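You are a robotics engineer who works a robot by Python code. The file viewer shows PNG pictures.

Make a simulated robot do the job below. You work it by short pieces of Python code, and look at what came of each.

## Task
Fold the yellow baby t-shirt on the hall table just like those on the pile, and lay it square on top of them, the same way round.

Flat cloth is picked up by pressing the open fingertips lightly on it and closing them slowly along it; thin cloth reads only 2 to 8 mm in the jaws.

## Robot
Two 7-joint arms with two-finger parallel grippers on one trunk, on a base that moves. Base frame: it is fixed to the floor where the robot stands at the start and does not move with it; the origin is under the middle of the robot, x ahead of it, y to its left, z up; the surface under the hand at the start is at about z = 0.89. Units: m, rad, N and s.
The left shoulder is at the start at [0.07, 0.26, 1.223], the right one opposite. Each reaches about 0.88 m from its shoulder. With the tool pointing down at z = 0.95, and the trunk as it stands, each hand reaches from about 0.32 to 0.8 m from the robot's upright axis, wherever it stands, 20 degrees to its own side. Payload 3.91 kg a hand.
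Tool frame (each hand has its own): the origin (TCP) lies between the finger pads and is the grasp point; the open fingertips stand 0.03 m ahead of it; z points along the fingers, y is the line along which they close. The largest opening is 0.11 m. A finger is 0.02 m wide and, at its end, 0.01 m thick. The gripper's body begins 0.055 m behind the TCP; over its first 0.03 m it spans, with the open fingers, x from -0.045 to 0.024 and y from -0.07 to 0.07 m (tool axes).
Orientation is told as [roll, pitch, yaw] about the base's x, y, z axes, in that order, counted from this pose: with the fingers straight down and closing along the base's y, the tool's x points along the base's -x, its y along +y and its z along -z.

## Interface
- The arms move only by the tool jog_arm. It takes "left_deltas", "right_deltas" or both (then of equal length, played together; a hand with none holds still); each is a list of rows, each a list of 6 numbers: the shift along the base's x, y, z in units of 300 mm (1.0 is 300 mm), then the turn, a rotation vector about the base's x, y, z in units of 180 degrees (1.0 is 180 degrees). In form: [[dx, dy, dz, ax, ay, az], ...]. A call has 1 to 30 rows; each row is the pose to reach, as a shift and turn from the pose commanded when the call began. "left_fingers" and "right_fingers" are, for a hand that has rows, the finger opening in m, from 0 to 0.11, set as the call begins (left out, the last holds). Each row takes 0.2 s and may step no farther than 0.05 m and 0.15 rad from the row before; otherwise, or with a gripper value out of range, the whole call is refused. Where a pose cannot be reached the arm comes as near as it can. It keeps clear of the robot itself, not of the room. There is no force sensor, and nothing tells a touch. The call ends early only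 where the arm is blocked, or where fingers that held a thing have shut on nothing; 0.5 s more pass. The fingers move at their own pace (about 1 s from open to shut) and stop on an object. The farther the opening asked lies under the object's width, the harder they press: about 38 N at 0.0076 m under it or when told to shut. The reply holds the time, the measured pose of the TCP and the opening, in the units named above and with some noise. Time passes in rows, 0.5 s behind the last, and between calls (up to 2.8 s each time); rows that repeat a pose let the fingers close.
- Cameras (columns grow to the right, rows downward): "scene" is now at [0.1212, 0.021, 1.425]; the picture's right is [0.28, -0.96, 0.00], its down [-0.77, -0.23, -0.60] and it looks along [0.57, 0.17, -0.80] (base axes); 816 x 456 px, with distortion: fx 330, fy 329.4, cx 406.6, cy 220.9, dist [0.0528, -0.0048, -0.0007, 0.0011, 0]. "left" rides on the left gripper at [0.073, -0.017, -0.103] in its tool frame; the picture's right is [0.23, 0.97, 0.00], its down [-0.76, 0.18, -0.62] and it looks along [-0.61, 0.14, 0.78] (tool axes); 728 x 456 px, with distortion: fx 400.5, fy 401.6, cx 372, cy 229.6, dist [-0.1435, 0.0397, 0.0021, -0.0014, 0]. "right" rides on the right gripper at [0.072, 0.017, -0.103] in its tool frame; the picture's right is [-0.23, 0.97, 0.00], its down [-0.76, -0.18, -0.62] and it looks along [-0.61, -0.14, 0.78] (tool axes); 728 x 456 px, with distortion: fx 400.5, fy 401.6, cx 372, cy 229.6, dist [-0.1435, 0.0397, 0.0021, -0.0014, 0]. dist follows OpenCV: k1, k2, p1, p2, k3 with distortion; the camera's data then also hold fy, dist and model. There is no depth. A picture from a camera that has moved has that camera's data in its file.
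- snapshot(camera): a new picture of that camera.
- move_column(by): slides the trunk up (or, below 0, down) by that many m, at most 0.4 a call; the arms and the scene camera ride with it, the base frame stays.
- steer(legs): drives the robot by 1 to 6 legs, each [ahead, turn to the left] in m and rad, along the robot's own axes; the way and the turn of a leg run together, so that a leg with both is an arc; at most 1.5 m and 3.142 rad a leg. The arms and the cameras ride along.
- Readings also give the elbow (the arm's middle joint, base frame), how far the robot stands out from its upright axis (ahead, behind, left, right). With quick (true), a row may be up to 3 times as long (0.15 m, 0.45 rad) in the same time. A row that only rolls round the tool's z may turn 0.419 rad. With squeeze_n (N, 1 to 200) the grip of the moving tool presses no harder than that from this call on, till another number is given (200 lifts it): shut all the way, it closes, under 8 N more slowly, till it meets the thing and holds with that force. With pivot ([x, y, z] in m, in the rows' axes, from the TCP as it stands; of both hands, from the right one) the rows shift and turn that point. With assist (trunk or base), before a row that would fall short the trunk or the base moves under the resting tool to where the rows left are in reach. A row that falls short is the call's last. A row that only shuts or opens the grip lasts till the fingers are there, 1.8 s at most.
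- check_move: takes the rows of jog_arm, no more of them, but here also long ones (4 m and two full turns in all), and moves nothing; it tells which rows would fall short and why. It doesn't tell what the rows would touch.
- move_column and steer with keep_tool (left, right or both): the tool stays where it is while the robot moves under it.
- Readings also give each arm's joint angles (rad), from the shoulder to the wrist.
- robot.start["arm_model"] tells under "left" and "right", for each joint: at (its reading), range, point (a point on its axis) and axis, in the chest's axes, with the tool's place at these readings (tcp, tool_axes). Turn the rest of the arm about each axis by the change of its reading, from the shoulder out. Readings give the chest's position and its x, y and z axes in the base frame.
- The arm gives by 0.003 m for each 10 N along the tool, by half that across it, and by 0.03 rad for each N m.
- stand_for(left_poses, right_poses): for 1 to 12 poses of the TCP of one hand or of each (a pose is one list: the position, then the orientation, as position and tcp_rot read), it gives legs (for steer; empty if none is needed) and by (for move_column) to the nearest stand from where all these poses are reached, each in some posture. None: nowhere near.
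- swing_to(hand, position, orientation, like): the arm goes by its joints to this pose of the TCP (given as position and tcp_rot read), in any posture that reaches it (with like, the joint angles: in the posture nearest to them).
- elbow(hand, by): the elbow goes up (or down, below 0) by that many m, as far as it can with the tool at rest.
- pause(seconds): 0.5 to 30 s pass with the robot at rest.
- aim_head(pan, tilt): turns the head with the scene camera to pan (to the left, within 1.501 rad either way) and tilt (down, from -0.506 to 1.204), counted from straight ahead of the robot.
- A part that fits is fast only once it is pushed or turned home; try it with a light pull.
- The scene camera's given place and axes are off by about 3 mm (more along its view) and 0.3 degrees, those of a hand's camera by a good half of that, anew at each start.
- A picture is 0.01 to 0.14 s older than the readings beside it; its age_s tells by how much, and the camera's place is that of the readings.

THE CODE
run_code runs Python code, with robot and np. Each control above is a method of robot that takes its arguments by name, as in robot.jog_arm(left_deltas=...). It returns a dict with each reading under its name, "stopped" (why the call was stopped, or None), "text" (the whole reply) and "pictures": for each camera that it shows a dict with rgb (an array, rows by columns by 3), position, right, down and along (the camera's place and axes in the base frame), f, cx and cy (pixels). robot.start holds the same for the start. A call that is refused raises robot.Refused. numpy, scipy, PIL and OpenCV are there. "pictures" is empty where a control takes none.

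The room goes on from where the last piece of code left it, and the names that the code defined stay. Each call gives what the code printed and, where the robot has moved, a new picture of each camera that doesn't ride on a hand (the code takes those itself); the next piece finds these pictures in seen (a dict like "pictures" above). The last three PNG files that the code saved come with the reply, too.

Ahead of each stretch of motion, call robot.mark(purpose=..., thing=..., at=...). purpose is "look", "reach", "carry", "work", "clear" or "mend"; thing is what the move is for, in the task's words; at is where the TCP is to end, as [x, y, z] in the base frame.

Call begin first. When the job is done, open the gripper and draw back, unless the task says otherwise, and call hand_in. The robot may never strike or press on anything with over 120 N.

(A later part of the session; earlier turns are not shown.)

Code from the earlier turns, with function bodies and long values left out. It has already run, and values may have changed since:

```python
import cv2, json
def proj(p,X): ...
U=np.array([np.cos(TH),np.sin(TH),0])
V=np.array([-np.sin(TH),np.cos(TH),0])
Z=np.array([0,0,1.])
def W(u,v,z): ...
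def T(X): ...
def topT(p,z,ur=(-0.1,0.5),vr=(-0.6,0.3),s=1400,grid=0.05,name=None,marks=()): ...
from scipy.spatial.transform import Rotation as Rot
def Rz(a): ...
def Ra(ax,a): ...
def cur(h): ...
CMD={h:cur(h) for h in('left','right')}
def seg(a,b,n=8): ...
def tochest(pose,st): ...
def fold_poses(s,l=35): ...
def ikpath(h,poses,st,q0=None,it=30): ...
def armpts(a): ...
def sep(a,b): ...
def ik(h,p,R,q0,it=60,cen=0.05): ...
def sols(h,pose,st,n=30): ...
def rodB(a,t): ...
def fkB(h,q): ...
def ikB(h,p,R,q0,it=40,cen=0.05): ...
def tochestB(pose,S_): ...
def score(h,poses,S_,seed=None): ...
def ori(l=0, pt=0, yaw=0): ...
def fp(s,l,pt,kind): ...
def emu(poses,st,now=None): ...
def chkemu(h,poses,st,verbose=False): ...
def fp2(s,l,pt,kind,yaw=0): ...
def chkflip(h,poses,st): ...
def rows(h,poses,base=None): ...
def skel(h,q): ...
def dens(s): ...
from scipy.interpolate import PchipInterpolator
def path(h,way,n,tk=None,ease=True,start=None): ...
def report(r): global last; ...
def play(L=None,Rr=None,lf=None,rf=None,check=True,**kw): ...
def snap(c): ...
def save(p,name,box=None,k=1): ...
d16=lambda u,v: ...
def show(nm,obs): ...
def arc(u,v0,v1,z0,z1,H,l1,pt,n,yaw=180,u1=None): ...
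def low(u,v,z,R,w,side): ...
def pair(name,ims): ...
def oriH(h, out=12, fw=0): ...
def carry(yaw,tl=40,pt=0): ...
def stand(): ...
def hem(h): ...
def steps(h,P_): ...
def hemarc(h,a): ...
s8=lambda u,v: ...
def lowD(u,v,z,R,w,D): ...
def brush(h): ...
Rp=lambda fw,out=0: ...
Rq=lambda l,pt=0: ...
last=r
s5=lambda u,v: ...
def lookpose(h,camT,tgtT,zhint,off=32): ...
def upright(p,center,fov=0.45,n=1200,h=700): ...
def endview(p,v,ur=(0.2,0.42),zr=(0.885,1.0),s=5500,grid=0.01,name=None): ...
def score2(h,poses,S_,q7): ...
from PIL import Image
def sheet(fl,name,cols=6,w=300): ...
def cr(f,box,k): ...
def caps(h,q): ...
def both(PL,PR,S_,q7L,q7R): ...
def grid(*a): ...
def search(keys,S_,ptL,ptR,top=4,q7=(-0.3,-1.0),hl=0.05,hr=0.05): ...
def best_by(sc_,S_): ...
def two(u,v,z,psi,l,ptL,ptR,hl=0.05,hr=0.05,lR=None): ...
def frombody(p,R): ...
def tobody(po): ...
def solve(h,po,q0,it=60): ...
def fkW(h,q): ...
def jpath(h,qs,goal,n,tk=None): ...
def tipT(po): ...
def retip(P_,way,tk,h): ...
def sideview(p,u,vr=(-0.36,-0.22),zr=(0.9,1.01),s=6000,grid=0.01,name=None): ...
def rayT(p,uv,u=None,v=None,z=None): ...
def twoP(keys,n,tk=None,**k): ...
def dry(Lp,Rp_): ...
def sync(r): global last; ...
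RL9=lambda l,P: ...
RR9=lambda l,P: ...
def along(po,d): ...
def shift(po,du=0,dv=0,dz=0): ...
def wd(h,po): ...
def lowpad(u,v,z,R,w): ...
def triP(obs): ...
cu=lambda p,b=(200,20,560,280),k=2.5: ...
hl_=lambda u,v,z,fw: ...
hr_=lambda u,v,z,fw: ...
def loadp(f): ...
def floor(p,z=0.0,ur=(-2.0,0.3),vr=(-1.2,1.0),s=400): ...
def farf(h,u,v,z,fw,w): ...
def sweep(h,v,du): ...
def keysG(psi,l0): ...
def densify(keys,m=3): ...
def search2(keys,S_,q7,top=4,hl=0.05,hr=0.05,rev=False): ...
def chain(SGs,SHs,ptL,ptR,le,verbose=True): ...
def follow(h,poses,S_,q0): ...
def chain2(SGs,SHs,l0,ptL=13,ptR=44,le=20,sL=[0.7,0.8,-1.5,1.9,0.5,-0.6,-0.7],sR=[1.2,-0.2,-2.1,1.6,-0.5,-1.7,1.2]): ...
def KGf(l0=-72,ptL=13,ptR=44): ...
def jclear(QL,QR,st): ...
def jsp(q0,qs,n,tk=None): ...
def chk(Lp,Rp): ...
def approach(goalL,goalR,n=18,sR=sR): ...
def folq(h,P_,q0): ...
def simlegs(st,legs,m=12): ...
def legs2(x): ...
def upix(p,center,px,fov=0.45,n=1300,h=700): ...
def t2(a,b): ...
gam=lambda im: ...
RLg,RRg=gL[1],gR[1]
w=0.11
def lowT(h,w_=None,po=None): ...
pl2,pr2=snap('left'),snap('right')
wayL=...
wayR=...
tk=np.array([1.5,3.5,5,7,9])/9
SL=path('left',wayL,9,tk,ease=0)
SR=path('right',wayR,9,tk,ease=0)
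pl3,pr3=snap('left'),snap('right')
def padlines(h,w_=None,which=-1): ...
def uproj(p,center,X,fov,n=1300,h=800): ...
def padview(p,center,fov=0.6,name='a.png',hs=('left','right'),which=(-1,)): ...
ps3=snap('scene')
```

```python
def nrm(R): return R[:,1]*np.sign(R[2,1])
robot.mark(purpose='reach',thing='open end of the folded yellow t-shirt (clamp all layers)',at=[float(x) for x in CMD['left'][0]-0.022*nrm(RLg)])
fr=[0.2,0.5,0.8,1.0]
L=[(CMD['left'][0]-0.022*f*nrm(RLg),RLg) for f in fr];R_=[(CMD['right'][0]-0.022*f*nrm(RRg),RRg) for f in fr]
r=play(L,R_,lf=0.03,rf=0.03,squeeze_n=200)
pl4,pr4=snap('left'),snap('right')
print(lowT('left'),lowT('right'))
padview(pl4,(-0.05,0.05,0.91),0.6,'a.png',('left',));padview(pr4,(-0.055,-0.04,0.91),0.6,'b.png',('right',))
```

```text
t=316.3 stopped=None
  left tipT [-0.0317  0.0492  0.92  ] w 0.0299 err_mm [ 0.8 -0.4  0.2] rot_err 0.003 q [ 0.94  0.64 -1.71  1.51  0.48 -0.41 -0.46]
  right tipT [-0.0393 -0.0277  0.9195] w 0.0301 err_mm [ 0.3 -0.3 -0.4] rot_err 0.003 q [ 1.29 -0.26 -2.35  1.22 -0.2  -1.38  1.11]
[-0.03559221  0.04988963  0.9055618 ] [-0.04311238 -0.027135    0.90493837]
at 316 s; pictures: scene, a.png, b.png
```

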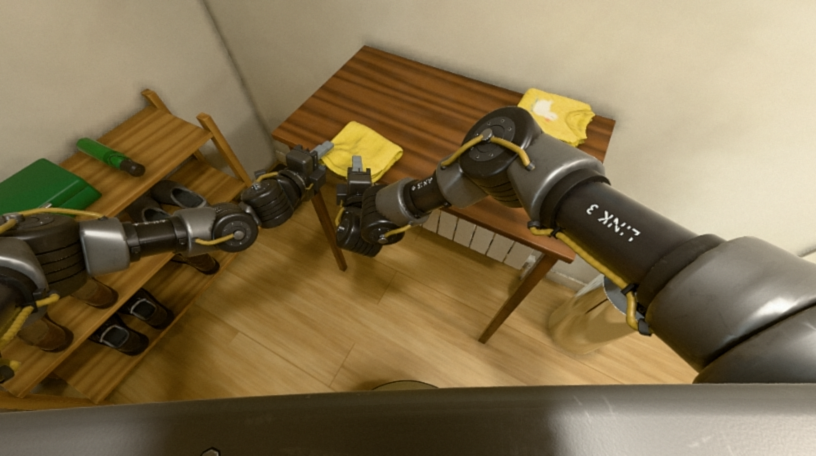

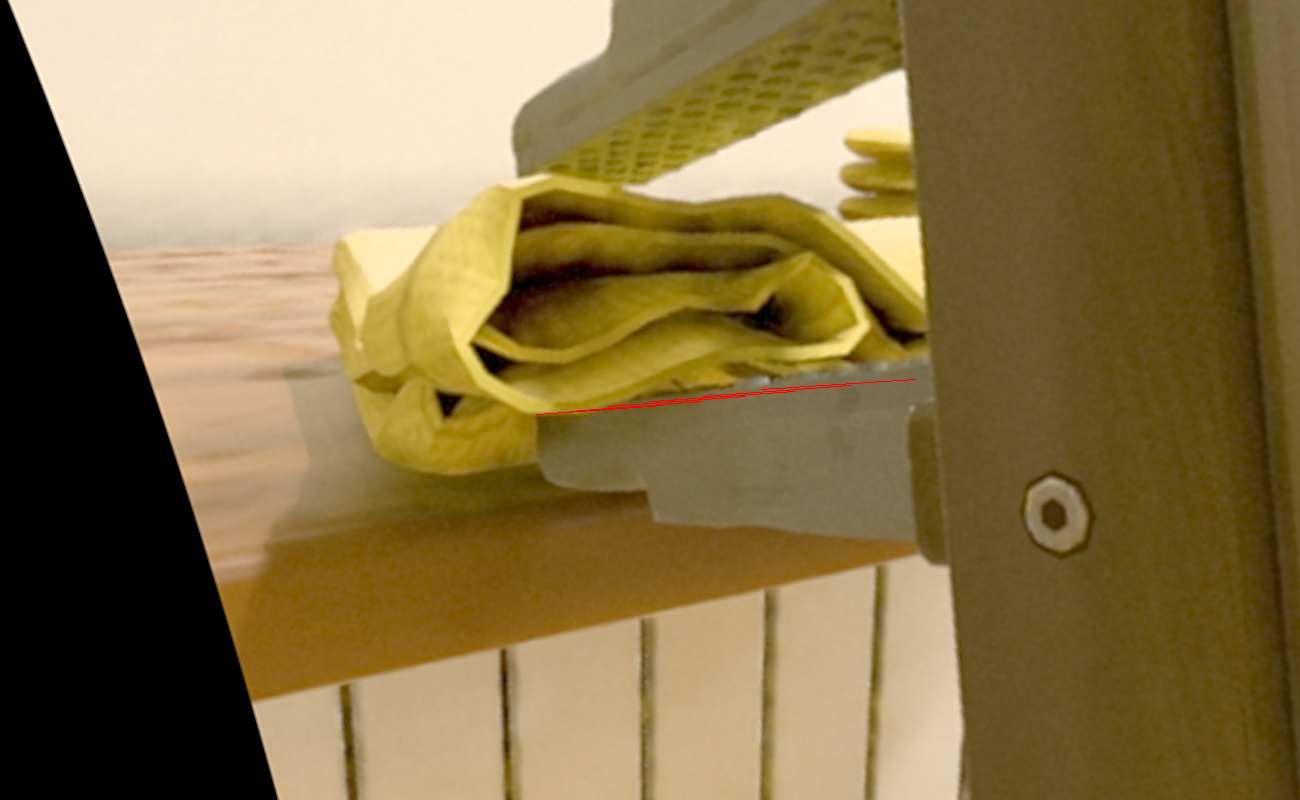

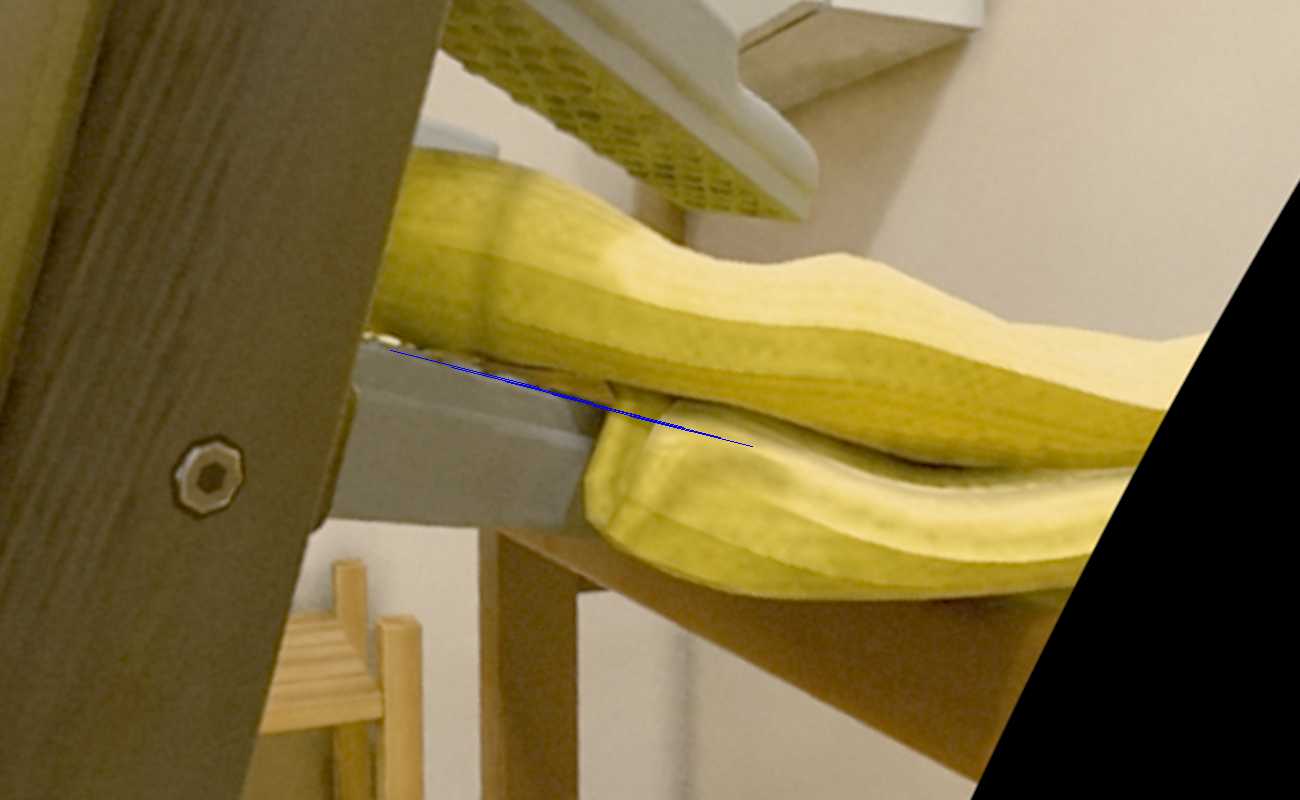

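```python
padview(pl4,(-0.045,0.055,0.907),0.3,'a.png',())
c4=(-0.05,0.05,0.91)
for nm,px in (('shoulder hole',(448,403)),('shoulder bottom',(440,472)),('edge at tip',(535,410)),('on pad',(680,383)),('on pad2',(725,372)),('hem corner',(468,345))):
    uv=upix(pl4,c4,px,0.6,1300,800)
    print(nm,[rayT(pl4,uv,v=x) for x in(0.075,0.065,0.055,0.045,0.035)])
print(rayT(pl4,upix(pl4,c4,(440,472),0.6,1300,800),z=0.891),rayT(pl4,upix(pl4,c4,(378,455),0.6,1300,800),z=0.893))
print(T(pl4['position']))
ps4=snap('scene');save(ps4,'c.png',(290,100,430,220),8)
topT(ps4,0.905,(-0.12,0.14),(-0.13,0.13),s=3500,grid=0.02,name='b.png')
```

```text
shoulder hole [array([-0.0461,  0.075 ,  0.9116]), array([-0.0132,  0.065 ,  0.9035]), array([0.0197, 0.055 , 0.8955]), array([0.0526, 0.045 , 0.8875]), array([0.0855, 0.035 , 0.8794])]
shoulder bottom [array([-0.0415,  0.075 ,  0.9018]), array([-0.0073,  0.065 ,  0.8911]), array([0.0268, 0.055 , 0.8804]), array([0.061 , 0.045 , 0.8697]), array([0.0951, 0.035 , 0.859 ])]
edge at tip [array([-0.074 ,  0.075 ,  0.9168]), array([-0.0487,  0.065 ,  0.9101]), array([-0.0233,  0.055 ,  0.9035]), array([0.002 , 0.045 , 0.8969]), array([0.0274, 0.035 , 0.8902])]
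on pad [array([-0.1022,  0.075 ,  0.9248]), array([-0.0844,  0.065 ,  0.9204]), array([-0.0667,  0.055 ,  0.9159]), array([-0.0489,  0.045 ,  0.9115]), array([-0.0312,  0.035 ,  0.907 ])]
on pad2 [array([-0.1082,  0.075 ,  0.9267]), array([-0.0921,  0.065 ,  0.9228]), array([-0.076 ,  0.055 ,  0.9189]), array([-0.0599,  0.045 ,  0.915 ]), array([-0.0438,  0.035 ,  0.911 ])]
hem corner [array([-0.0545,  0.075 ,  0.9199]), array([-0.0239,  0.065 ,  0.9141]), array([0.0068, 0.055 , 0.9083]), array([0.0374, 0.045 , 0.9026]), array([0.068 , 0.035 , 0.8968])]
[-0.0071  0.0649  0.891 ] [2.00e-04 7.28e-02 8.93e-01]
[-0.16792539  0.11202899  0.9413    ]
at 316 s; pictures: a.png, c.png, b.png
```

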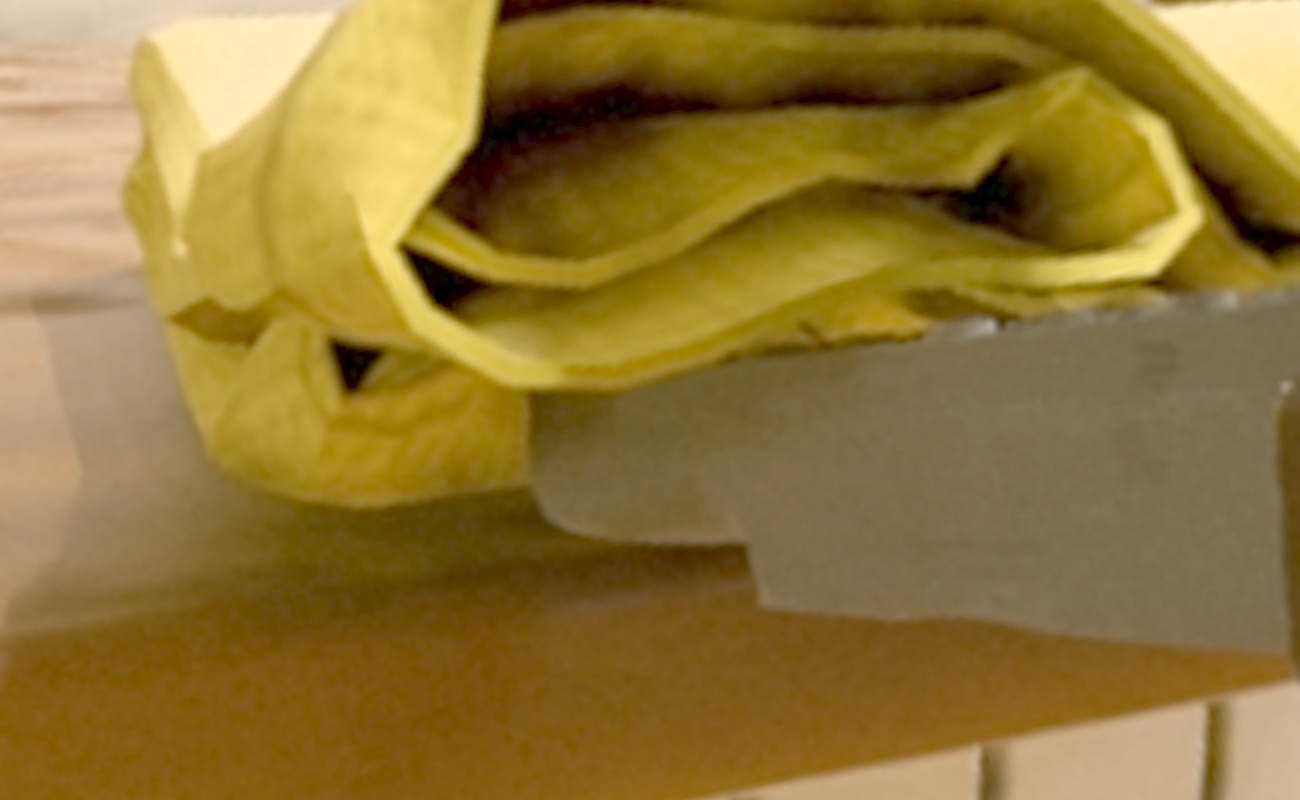

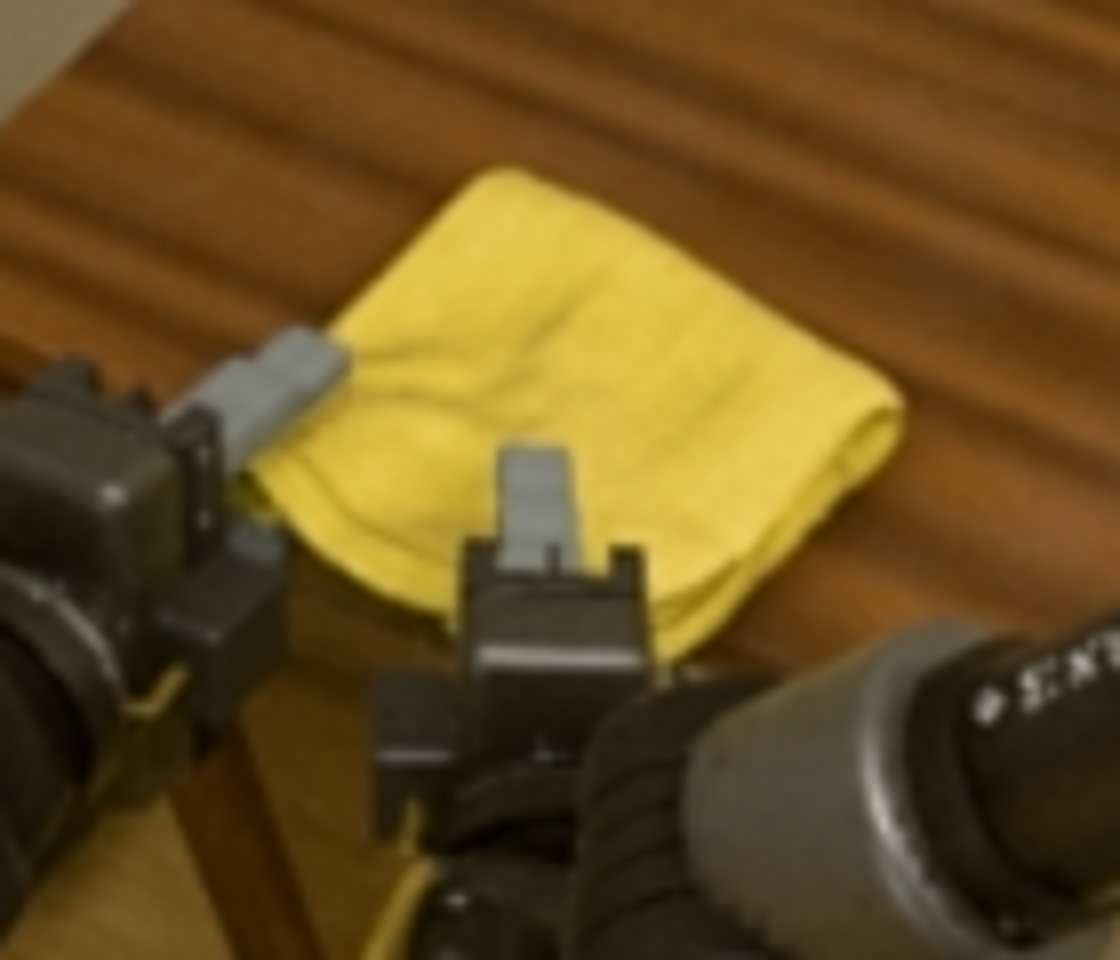

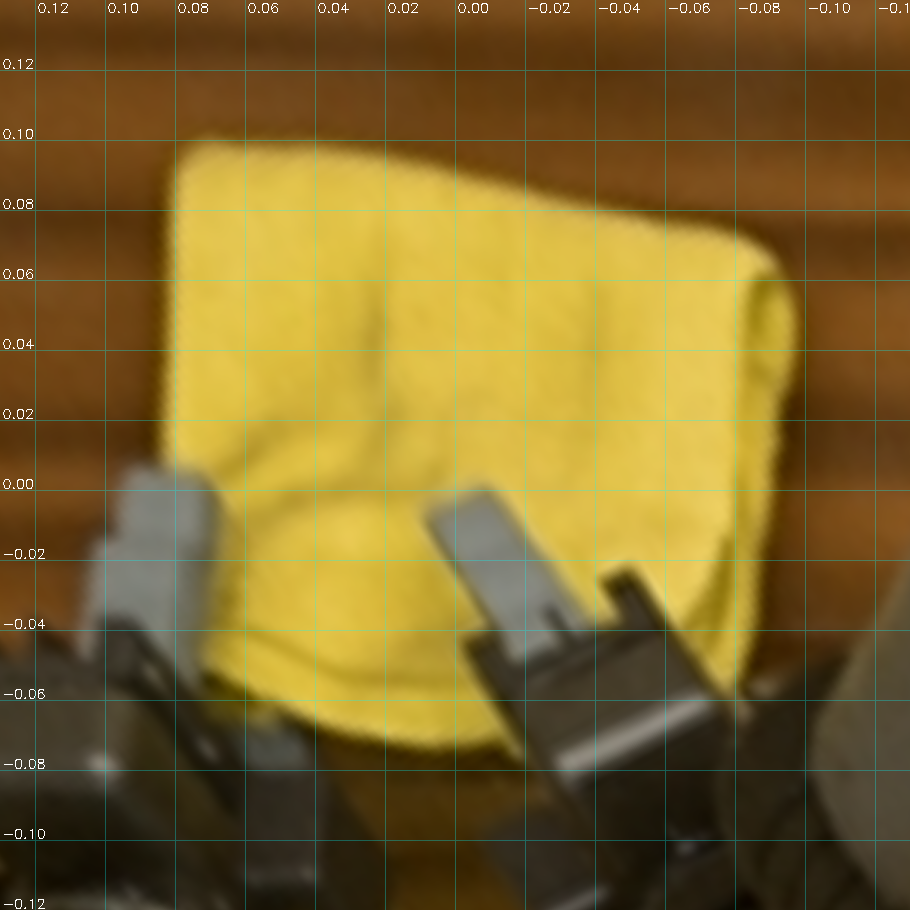

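```python
r=play([CMD['left']],[CMD['right']],lf=0.0,rf=0.0,squeeze_n=12,check=False)
pl5,pr5=snap('left'),snap('right')
padview(pl5,(-0.05,0.05,0.92),0.5,'a.png',());padview(pr5,(-0.055,-0.04,0.92),0.6,'b.png',())
```

```text
t=318.2 stopped=None
  left tipT [-0.0317  0.0492  0.9196] w 0.0071 err_mm [ 0.9 -0.4 -0.1] rot_err 0.004 q [ 0.94  0.64 -1.71  1.51  0.48 -0.41 -0.46]
  right tipT [-0.0387 -0.028   0.9193] w 0.0060 err_mm [ 0.8 -0.6 -0.5] rot_err 0.005 q [ 1.29 -0.25 -2.35  1.22 -0.2  -1.38  1.11]
at 318 s; pictures: scene, a.png, b.png
```

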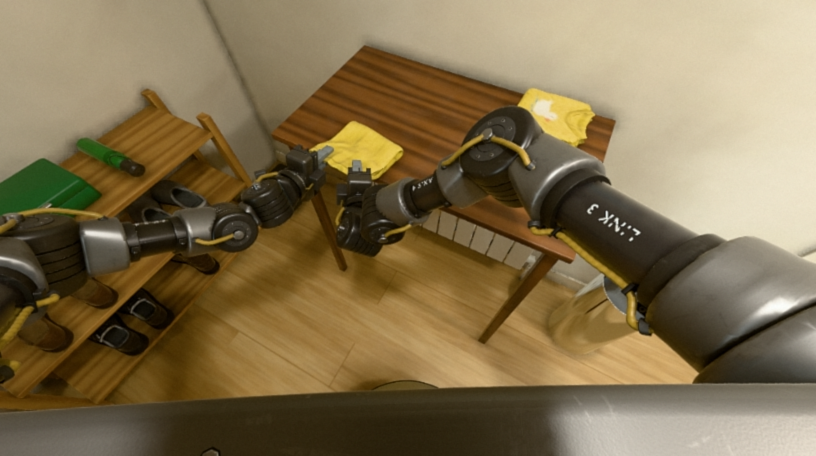

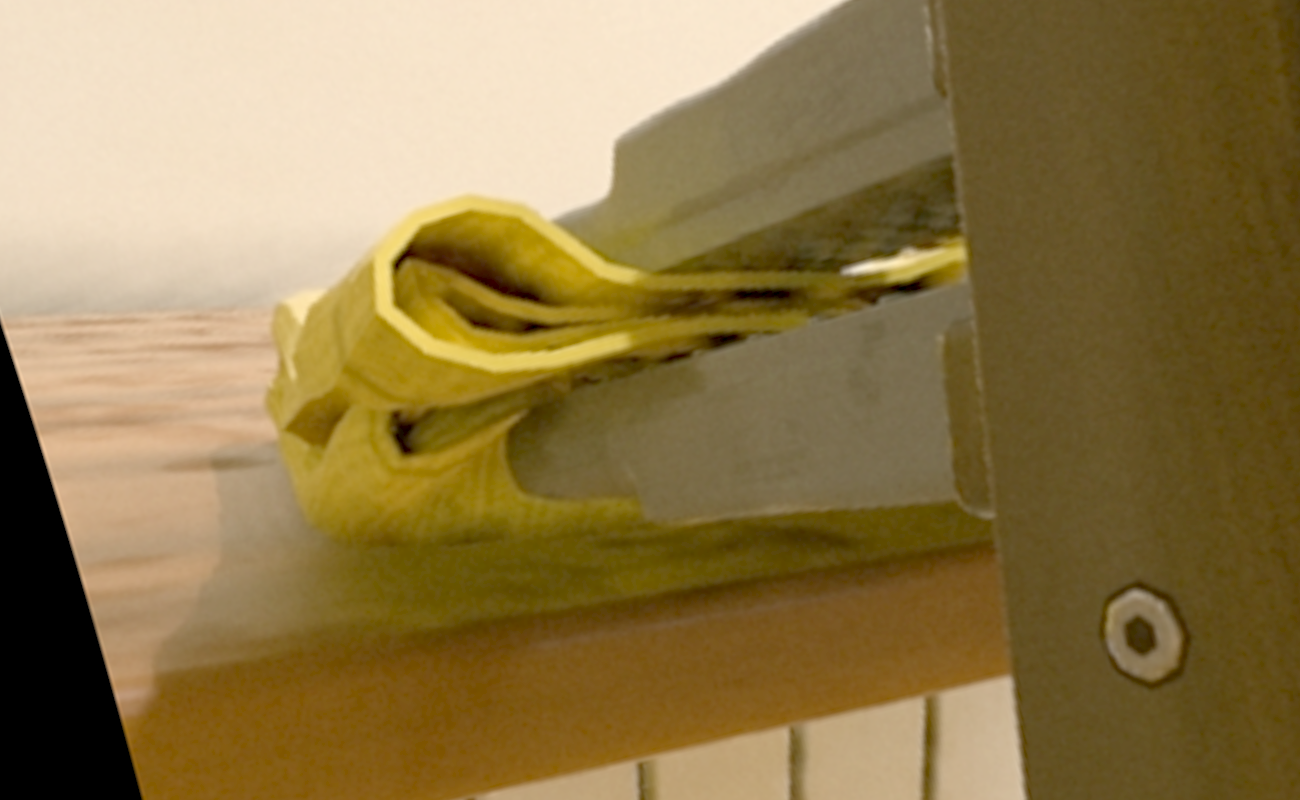

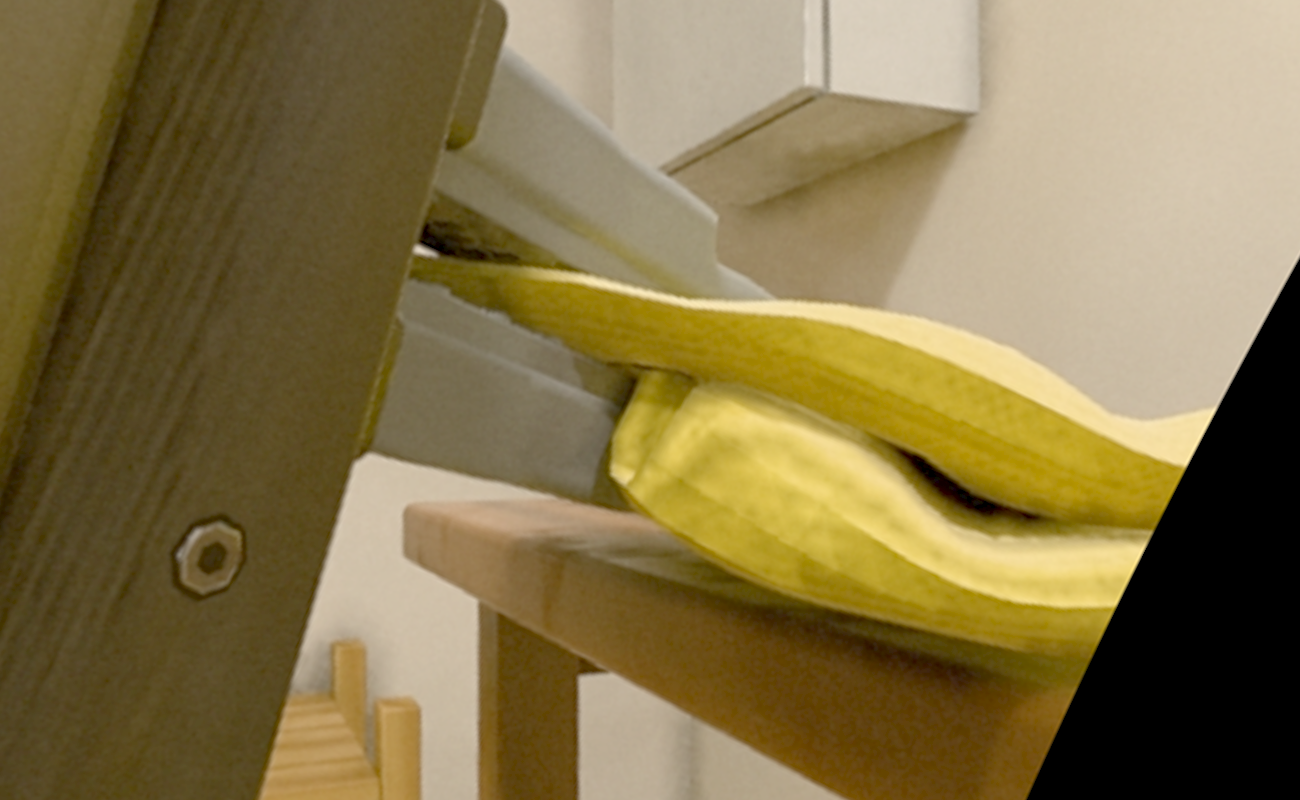

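```python
c0=(CMD['left'][0]+0.03*CMD['left'][1][:,2]+CMD['right'][0]+0.03*CMD['right'][1][:,2])/2
def FR(psi,l,roll=0): return Rz(np.radians(psi))@Ra(V,np.radians(roll))@Ra(U,np.radians(l))
F0=FR(81,-75)
REL={h:(F0.T@(CMD[h][0]-c0),F0.T@CMD[h][1]) for h in CMD}
def tw(u,v,z,psi,l,roll=0):
    F=FR(psi,l,roll);c=W(u,v,z);return tuple((c+F@REL[h][0],F@REL[h][1]) for h in('left','right'))
print(T(c0),[tipT(p) for p in tw(0,0,1,0,0)])
print(np.abs(tw(*T(c0),81,-75)[0][0]-CMD['left'][0]).max())
qLend=[1.88,0.47,-2.14,1.83,-1.08,-0.13,0.21];qRend=[1.43,-0.1,-1.69,1.56,-1.2,-0.7,2.5]
def srch(keys,S_,top=5,m=2):
    PP=[tw(*k) for k in densify(keys,m)]
    mL,qL=follow('left',[p[0] for p in PP],S_,qLend);mR,qR=follow('right',[p[1] for p in PP],S_,qRend)
    Rb=Rot.from_rotvec(S_[:,2:3]*Z).as_matrix();cl=[];wl=[]
    for i in range(len(PP)):
        a,ra=caps('left',qL[:,i]);b,rb=caps('right',qR[:,i])
        cl.append((np.linalg.norm(a[:,:,None]-b[:,None],axis=3)-ra[:,None]-rb[None]).reshape(len(S_),-1).min(1))
        ab=np.concatenate([a,b],1);wl.append(0.445-(np.einsum('nij,nkj->nki',Rb,ab)[:,:,0]+S_[:,:1]+np.r_[ra,rb]).max(1))
    cl=np.array(cl).T;wl=np.array(wl).T
    sc_=np.minimum(np.minimum(mL.min(1),mR.min(1)),np.minimum(cl.min(1),wl.min(1))*8)
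    for i in np.argsort(-sc_)[:top]:
        print('  %.2f'%sc_[i],S_[i].round(2),'L',mL[i].round(2),'R',mR[i].round(2),'cl %.3f wall %.3f'%(cl[i].min(),wl[i].min()),qL[i,-1].round(1),qR[i,-1].round(1))
    return sc_
S_=grid([-0.40,-0.35,-0.305,-0.25],[-0.3,-0.38,-0.46,-0.54,-0.62,-0.7],[-0.6,-0.4,-0.2,0,0.2],[0.08,0.14,0.2])
S_=S_[np.hypot(S_[:,0]-0.005,S_[:,1]+0.509)>0.33];S_=S_[(S_[:,0]<-0.3)|(S_[:,1]<-0.69)];print(len(S_))
for le in(20,35):
    print(le);_=srch([(0.304,-0.265,1.05,0,-5),(0.304,-0.37,1.035,-1,le*0.3),(0.304,-0.44,0.975,-2,le)],S_)
```

```text
[-0.03606413  0.01116389  0.91987555] [array([3.85735217e-02, 6.64082490e-04, 1.00247839e+00]), array([-3.85735217e-02, -6.64082490e-04,  9.97521610e-01])]
0.0
225
20
  0.02 [-0.3  -0.3  -0.4   0.14] L [0.4  0.36 0.31 0.24 0.05] R [0.02 0.16 0.25 0.3  0.36] cl 0.040 wall 0.035 [ 1.5 -0.4 -2.5  0.5 -1.3  0.4 -0.3] [ 0.5 -0.  -0.7  1.6 -0.5 -1.1  1.1]
  -0.01 [-0.3  -0.3  -0.2   0.14] L [ 0.44  0.38  0.27 -0.01 -0.01] R [-0.01 -0.01  0.1   0.43  0.71] cl 0.033 wall 0.035 [ 1.1 -0.4 -0.6  0.5 -0.4 -1.7 -2. ] [ 1.1  0.4 -1.6  1.8 -0.5 -0.9  2.2]
  -0.01 [-0.3 -0.3 -0.4  0.2] L [ 0.44  0.38  0.32  0.25 -0.01] R [0.04 0.21 0.34 0.46 0.55] cl 0.034 wall 0.035 [ 1.3 -0.4 -2.5  0.3 -1.3  0.4 -0.4] [ 0.7  0.2 -1.2  1.5 -0.4 -0.8  1.5]
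  -0.01 [-0.3  -0.38 -0.2   0.14] L [ 0.44  0.38  0.33  0.25 -0.01] R [0.02 0.19 0.31 0.41 0.48] cl 0.035 wall 0.035 [ 1.5 -0.4 -2.3  0.5 -1.4  0.2 -0.5] [ 0.5  0.1 -0.8  1.7 -0.2 -1.2  1.1]
  -0.01 [-0.3  -0.38 -0.2   0.2 ] L [ 0.48  0.4   0.34  0.26 -0.01] R [0.03 0.22 0.37 0.5  0.62] cl 0.034 wall 0.035 [ 1.4 -0.4 -2.5  0.6 -1.1  0.3 -0.3] [ 0.7  0.2 -1.3  1.6 -0.2 -1.   1.6]
35
  -0.04 [-0.3  -0.3  -0.2   0.14] L [ 0.44  0.36  0.19  0.03 -0.04] R [-0.01 -0.    0.21  0.6   0.71] cl 0.016 wall 0.035 [ 1.  -0.4 -0.8  0.6 -0.2 -1.8 -2.2] [ 1.   0.5 -1.5  1.8 -0.3 -0.7  2.1]
  -0.04 [-0.3  -0.3  -0.4   0.08] L [ 0.37  0.33  0.27  0.12 -0.04] R [-0.04  0.08  0.26  0.49  0.69] cl 0.022 wall 0.035 [ 1.6 -0.4 -2.5  0.7 -1.4  0.4 -0.3] [ 1.1  0.3 -1.5  1.7 -0.5 -0.7  2.3]
  -0.05 [-0.3  -0.3  -0.4   0.14] L [ 0.4   0.34  0.27  0.12 -0.05] R [0.02 0.16 0.24 0.25 0.33] cl 0.019 wall 0.035 [ 1.5 -0.4 -2.5  0.6 -1.4  0.4 -0.3] [ 0.4 -0.1 -0.5  1.6 -0.7 -0.9  1.2]
  -0.05 [-0.3  -0.38  0.    0.14] L [ 0.46  0.37  0.1   0.02 -0.05] R [-0.03 -0.04 -0.02  0.4   0.59] cl 0.009 wall 0.035 [ 0.9 -0.4 -1.   0.7  0.1 -1.8 -2.5] [ 0.9  0.6 -1.5  1.9 -0.1 -1.   2.1]
  -0.05 [-0.3  -0.38 -0.2   0.08] L [ 0.41  0.36  0.28  0.12 -0.05] R [-0.05 -0.02 -0.01  0.23  0.66] cl 0.020 wall 0.035 [ 1.7 -0.4 -2.4  0.8 -1.4  0.2 -0.4] [ 1.   0.3 -1.4  1.8 -0.6 -0.9  2.3]
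at 318 s; pictures: none, as the robot has not moved
```

```python
S_=grid([-0.40,-0.35,-0.305],[-0.3,-0.38,-0.46,-0.54,-0.62,-0.7],[-0.9,-0.75,-0.6,-0.45,-0.3,-0.15,0],[0.08,0.14,0.2])
S_=S_[np.hypot(S_[:,0]-0.005,S_[:,1]+0.509)>0.33];print(len(S_))
for le in(20,30,40):
    print(le);_=srch([(0.304,-0.385,1.035,-1,le*0.3),(0.304,-0.415,1.0,-1,le*0.65),(0.304,-0.44,0.975,-2,le)],S_,m=1)
```

```text
315
20
  0.17 [-0.3  -0.38 -0.3   0.14] L [0.34 0.27 0.17] R [0.2  0.4  0.52] cl 0.040 wall 0.035 [ 1.6 -0.2 -2.3  0.9 -1.3  0.2 -0.3] [ 1.   0.1 -1.5  1.6 -0.6 -1.   2.2]
  0.16 [-0.3 -0.3 -0.6  0.2] L [0.32 0.27 0.19] R [0.16 0.27 0.34] cl 0.040 wall 0.035 [ 1.5  0.  -2.3  0.9 -1.3  0.1 -0.1] [ 1.  -0.1 -1.6  1.3 -0.4 -0.6  1.8]
  0.16 [-0.3  -0.38 -0.3   0.2 ] L [0.35 0.27 0.16] R [0.27 0.41 0.51] cl 0.040 wall 0.035 [ 1.4 -0.2 -2.3  0.6 -1.3  0.1 -0.4] [ 1.   0.1 -1.7  1.5 -0.3 -0.9  2.1]
  0.14 [-0.3  -0.3  -0.45  0.14] L [0.32 0.25 0.14] R [0.28 0.43 0.53] cl 0.040 wall 0.035 [ 1.5 -0.2 -2.4  0.7 -1.3  0.3 -0.2] [ 1.1  0.1 -1.6  1.6 -0.5 -0.8  2.1]
  0.13 [-0.3  -0.3  -0.6   0.14] L [0.3  0.25 0.18] R [0.13 0.27 0.36] cl 0.040 wall 0.035 [ 1.6  0.1 -2.3  1.1 -1.3  0.2 -0. ] [ 1.1 -0.  -1.5  1.4 -0.5 -0.7  2. ]
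30
  0.07 [-0.3  -0.38 -0.45  0.14] L [0.29 0.21 0.07] R [0.12 0.3  0.42] cl 0.040 wall 0.035 [ 1.6 -0.1 -2.4  0.9 -1.4  0.2 -0.2] [ 1.   0.  -1.5  1.5 -0.4 -0.8  2.1]
  0.07 [-0.3  -0.38 -0.45  0.08] L [0.28 0.2  0.08] R [0.07 0.27 0.42] cl 0.040 wall 0.035 [ 1.7 -0.1 -2.4  1.1 -1.4  0.3 -0.1] [ 1.1  0.  -1.5  1.6 -0.6 -0.8  2.3]
  0.07 [-0.3  -0.38 -0.45  0.2 ] L [0.31 0.22 0.07] R [0.15 0.3  0.4 ] cl 0.040 wall 0.035 [ 1.4 -0.2 -2.4  0.7 -1.4  0.1 -0.3] [ 0.9  0.  -1.6  1.3 -0.2 -0.7  1.9]
  0.05 [-0.35 -0.46 -0.3   0.14] L [0.31 0.21 0.07] R [0.05 0.22 0.35] cl 0.040 wall 0.035 [ 1.5 -0.2 -2.4  0.6 -1.4  0.2 -0.5] [ 1.  -0.1 -1.5  1.3 -0.4 -0.8  2. ]
  0.04 [-0.35 -0.38 -0.45  0.14] L [0.29 0.19 0.04] R [0.08 0.24 0.35] cl 0.040 wall 0.035 [ 1.5 -0.2 -2.5  0.4 -1.4  0.3 -0.5] [ 1.  -0.1 -1.5  1.3 -0.4 -0.6  2. ]
40
  0.02 [-0.3  -0.38 -0.6   0.2 ] L [0.27 0.16 0.02] R [0.03 0.18 0.27] cl 0.040 wall 0.035 [ 1.4 -0.1 -2.5  0.7 -1.4  0.3 -0.2] [ 0.8 -0.1 -1.4  1.2 -0.3 -0.4  1.7]
  -0.01 [-0.35 -0.54 -0.15  0.08] L [ 0.28  0.15 -0.01] R [-0.01  0.17  0.31] cl 0.031 wall 0.035 [ 1.6 -0.3 -2.5  0.6 -1.4  0.2 -0.6] [ 0.7 -0.1 -1.   1.5 -0.2 -1.   1.7]
  -0.01 [-0.3  -0.38 -0.6   0.14] L [0.24 0.15 0.02] R [-0.01  0.18  0.3 ] cl 0.040 wall 0.035 [ 1.6 -0.1 -2.5  1.  -1.4  0.3 -0.1] [ 0.9 -0.1 -1.4  1.3 -0.4 -0.5  1.9]
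  -0.01 [-0.3  -0.3  -0.75  0.2 ] L [ 0.25  0.15 -0.01] R [0.04 0.15 0.21] cl 0.035 wall 0.035 [ 1.4 -0.1 -2.5  0.7 -1.4  0.3 -0.2] [ 0.8 -0.2 -1.4  1.  -0.4 -0.2  1.7]
  -0.01 [-0.3  -0.3  -0.75  0.14] L [ 0.22  0.14 -0.01] R [0.03 0.17 0.25] cl 0.036 wall 0.035 [ 1.6 -0.  -2.5  0.9 -1.4  0.4 -0.1] [ 0.9 -0.1 -1.4  1.2 -0.5 -0.3  1.8]
at 318 s; pictures: none, as the robot has not moved
```

```python
def rel2(key,stA,stB):
    """key at stand stA -> same arm pose as a key at stand stB"""
    d=Rz(stB[2]-stA[2])[:2,:2]@(np.array(key[:2])-stA[:2])+stB[:2]
    return (d[0],d[1],key[2]+stB[3]-stA[3],key[3]+np.degrees(stB[2]-stA[2]))+tuple(key[4:])
now=stand();print(np.round(now,3))
KL=[(-0.036,0.011,0.92,81,-75),(-0.022,0.009,0.968,81,-54),(-0.002,0.007,1.012,80,-32),(-0.02,0.01,1.052,74,-10)]
for dz in(0.08,0.14,0.19):
  for hd in(-0.33,-0.40):
    SH=(-0.305,-0.385,hd,dz)
    for le in(20,26):
        KH=[(0.304,-0.385,1.04,-1,4),(0.304,-0.415,1.005,-1,le*0.6),(0.304,-0.44,0.975,-2,le),(0.304,-0.49,0.972,-2,le-6)]
        P1=[tw(*k) for k in densify(KL,2)][1:];P2=[tw(*k) for k in densify(KH,2)]
        Ls=[p[0] for p in P1]+emu([p[0] for p in P2],SH,now);Rs=[p[1] for p in P1]+emu([p[1] for p in P2],SH,now)
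        print(dz,hd,le,np.round(rel2(KH[0],SH,now),3),chk(Ls,Rs)[:260])
```

```text
[-0.556 -0.431  0.517  0.08 ]
0.08 -0.33 20 [-1.5300e-01  2.5000e-02  1.0400e+00  4.7506e+01  4.0000e+00] every row is in reach
0.08 -0.33 26 [-1.5300e-01  2.5000e-02  1.0400e+00  4.7506e+01  4.0000e+00] every row is in reach
0.08 -0.4 20 [-0.186  0.052  1.04  51.517  4.   ] every row is in reach
0.08 -0.4 26 [-0.186  0.052  1.04  51.517  4.   ] every row is in reach
0.14 -0.33 20 [-1.5300e-01  2.5000e-02  9.8000e-01  4.7506e+01  4.0000e+00] every row is in reach
0.14 -0.33 26 [-1.5300e-01  2.5000e-02  9.8000e-01  4.7506e+01  4.0000e+00] every row is in reach
0.14 -0.4 20 [-0.186  0.052  0.98  51.517  4.   ] every row is in reach
0.14 -0.4 26 [-0.186  0.052  0.98  51.517  4.   ] every row is in reach
0.19 -0.33 20 [-1.5300e-01  2.5000e-02  9.3000e-01  4.7506e+01  4.0000e+00] every row is in reach
0.19 -0.33 26 [-1.5300e-01  2.5000e-02  9.3000e-01  4.7506e+01  4.0000e+00] left hand would fall short: row 12 (row 12: joint 2, 3 at its end (1 is at the shoulder); short by 0.005 m and 0.0 rad; another posture of the arm reaches the last pose; )
0.19 -0.4 20 [-0.186  0.052  0.93  51.517  4.   ] every row is in reach
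0.19 -0.4 26 [-0.186  0.052  0.93  51.517  4.   ] every row is in reach
at 318 s; pictures: scene
```

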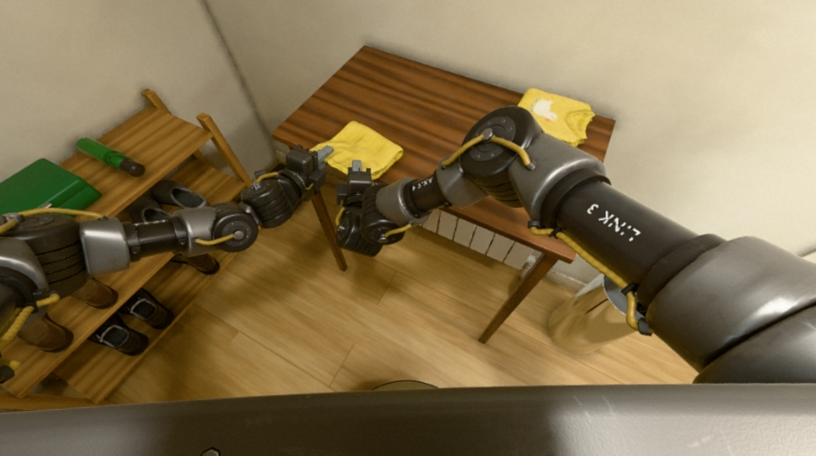

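```python
KEY=tuple(T(c0))+(81,-75,0)
def twP(keys,n,tk,ease=0.5):
    K=np.array([KEY]+[tuple(k)+(0,)*(6-len(k)) for k in keys],float)
    t=np.linspace(0,1,n+1)[1:];t=t-ease*np.sin(2*np.pi*t)/(2*np.pi)
    X=PchipInterpolator(np.r_[0,tk],K,axis=0)(t);PP=[tw(*x) for x in X]
    return [p[0] for p in PP],[p[1] for p in PP],tuple(X[-1])
L,R_,k1=twP([(-0.024,0.009,0.966,81,-55),(-0.002,0.006,1.008,80,-32),(0.005,0.005,1.058,76,-6)],16,[0.3,0.62,1])
SH=(-0.305,-0.385,-0.37,0.08)
P2=[tw(*k) for k in densify(KH,2)]
print(steps('left',L),steps('right',R_),chk(L+emu([p[0] for p in P2],SH,now),R_+emu([p[1] for p in P2],SH,now)))
robot.mark(purpose='carry',thing='folded yellow t-shirt',at=[float(x) for x in L[-1][0]])
r=play(L,R_);KEY=k1
pl6,pr6,ps6=snap('left'),snap('right'),snap('scene')
save(pl6,'a.png',None,1.6);save(pr6,'b.png',None,1.6);save(ps6,'c.png',(270,50,450,200),6)
```

```text
(np.float64(0.018), np.float64(0.118)) (np.float64(0.016), np.float64(0.118)) every row is in reach
t=322.9 stopped=None
  left tipT [0.0138 0.0421 1.0605] w 0.0070 err_mm [ 0.4 -0.6  0.1] rot_err 0.001 q [ 1.7  -0.11 -1.88  0.46 -1.4   0.15 -0.16]
  right tipT [-0.0033 -0.0333  1.0557] w 0.0060 err_mm [ 0.2 -0.8  0. ] rot_err 0.004 q [ 1.25  0.11 -1.09  1.36 -1.08 -0.66  1.5 ]
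at 323 s; pictures: scene, a.png, b.png, c.png
```

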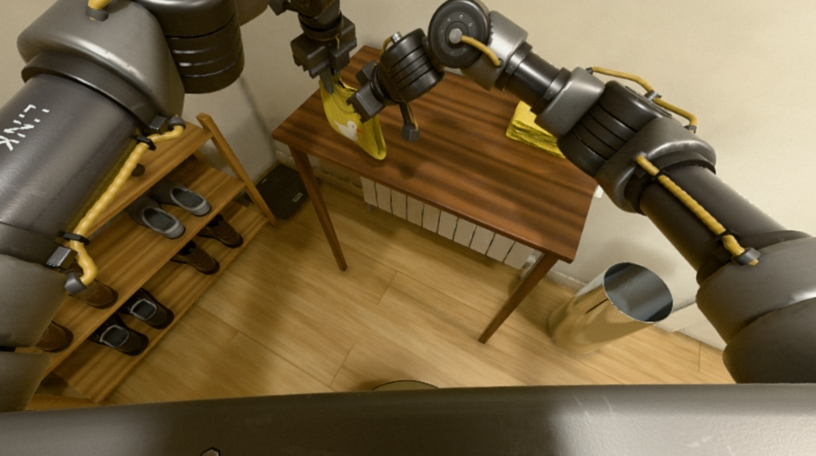

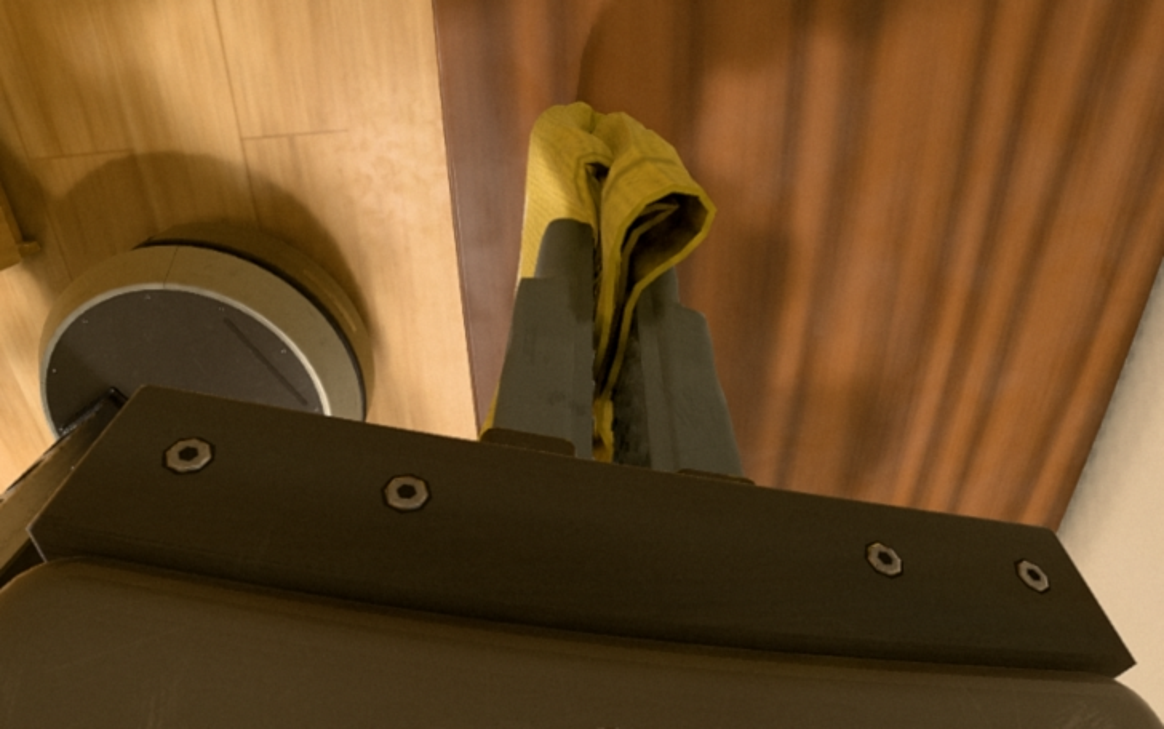

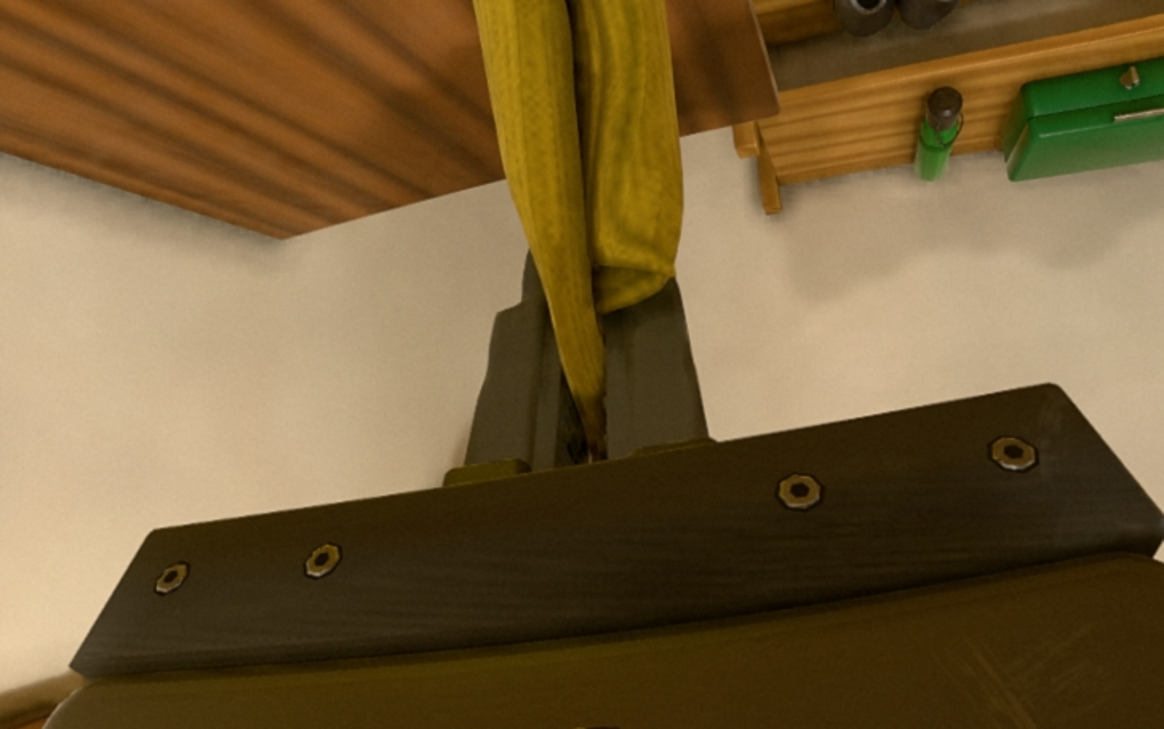

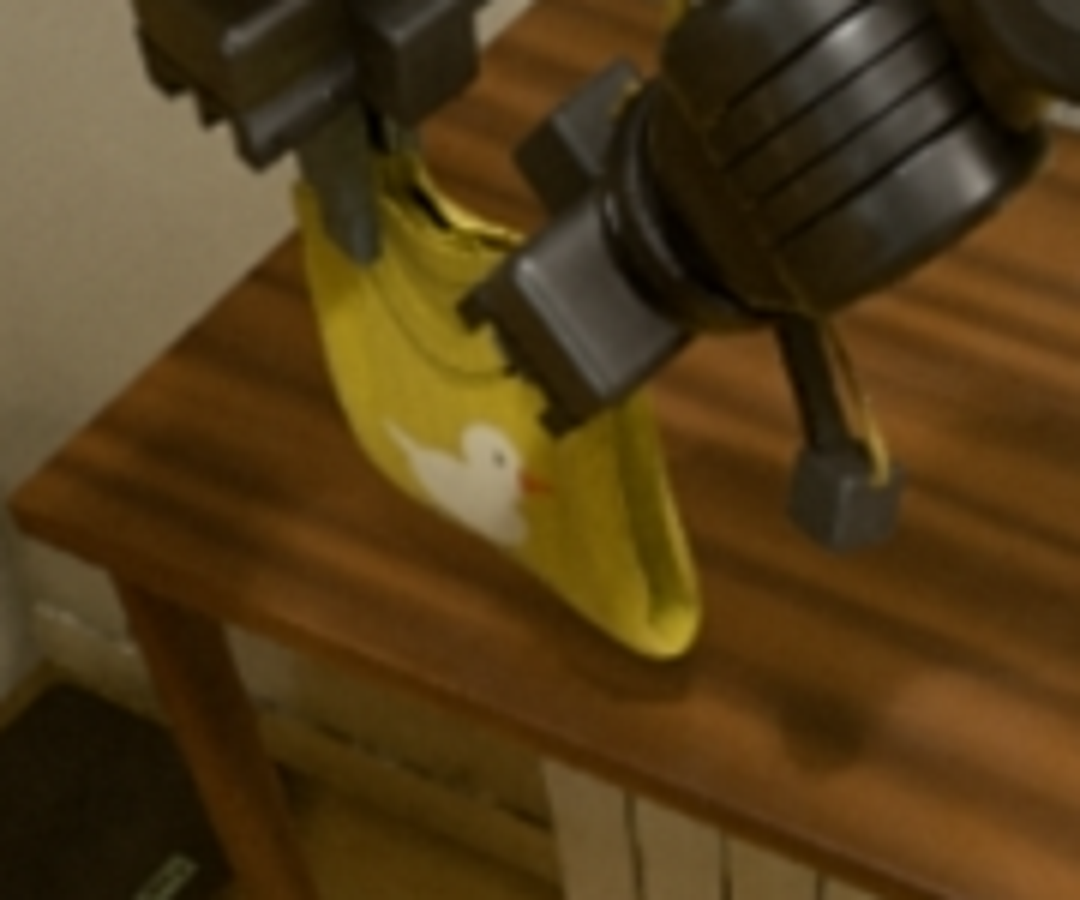

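```python
def planeview(p,key,off=0.0,xr=(-0.13,0.13),zr=(-0.19,0.07),s=3600,name=None,l=0):
    F=FR(key[3],l);c=W(*key[:3]);e=F@U;n=F@V;z=F@Z
    xs=np.arange(xr[1],xr[0],-1/s);zs=np.arange(zr[1],zr[0],-1/s);Xg,Zg=np.meshgrid(xs,zs)
    uv=proj(p,c+off*n+Xg.reshape(-1,1)*e+Zg.reshape(-1,1)*z).astype(np.float32)
    im=gam(cv2.remap(p['rgb'],uv[:,0].reshape(Xg.shape),uv[:,1].reshape(Xg.shape),cv2.INTER_CUBIC)).copy();ov=im.copy()
    for x in np.arange(-0.12,0.121,0.02):
        cc=int(round((xr[1]-x)*s));cv2.line(ov,(cc,0),(cc,im.shape[0]),(0,255,255),1)
        for I in(im,ov):cv2.putText(I,'%.2f'%x,(cc+2,12),0,0.4,(255,255,255),1)
    for x in np.arange(-0.18,0.07,0.02):
        cc=int(round((zr[1]-x)*s));cv2.line(ov,(0,cc),(im.shape[1],cc),(0,255,255),1)
        for I in(im,ov):cv2.putText(I,'%.2f'%x,(2,cc-2),0,0.4,(255,255,255),1)
    im=cv2.addWeighted(im,0.7,ov,0.3,0)
    if name:Image.fromarray(im).save(name)
    return im
planeview(ps6,KEY,0.008,name='a.png')
print(T(ps6['position']))
# pile from the same stand, at its top height
ps1=seen['scene']
topT(ps3,0.947,(0.2,0.42),(-0.5,-0.26),s=3600,grid=0.02,name='b.png');
```

```text
[-0.45105915 -0.37450315  1.499     ]
at 323 s; pictures: a.png, b.png
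```

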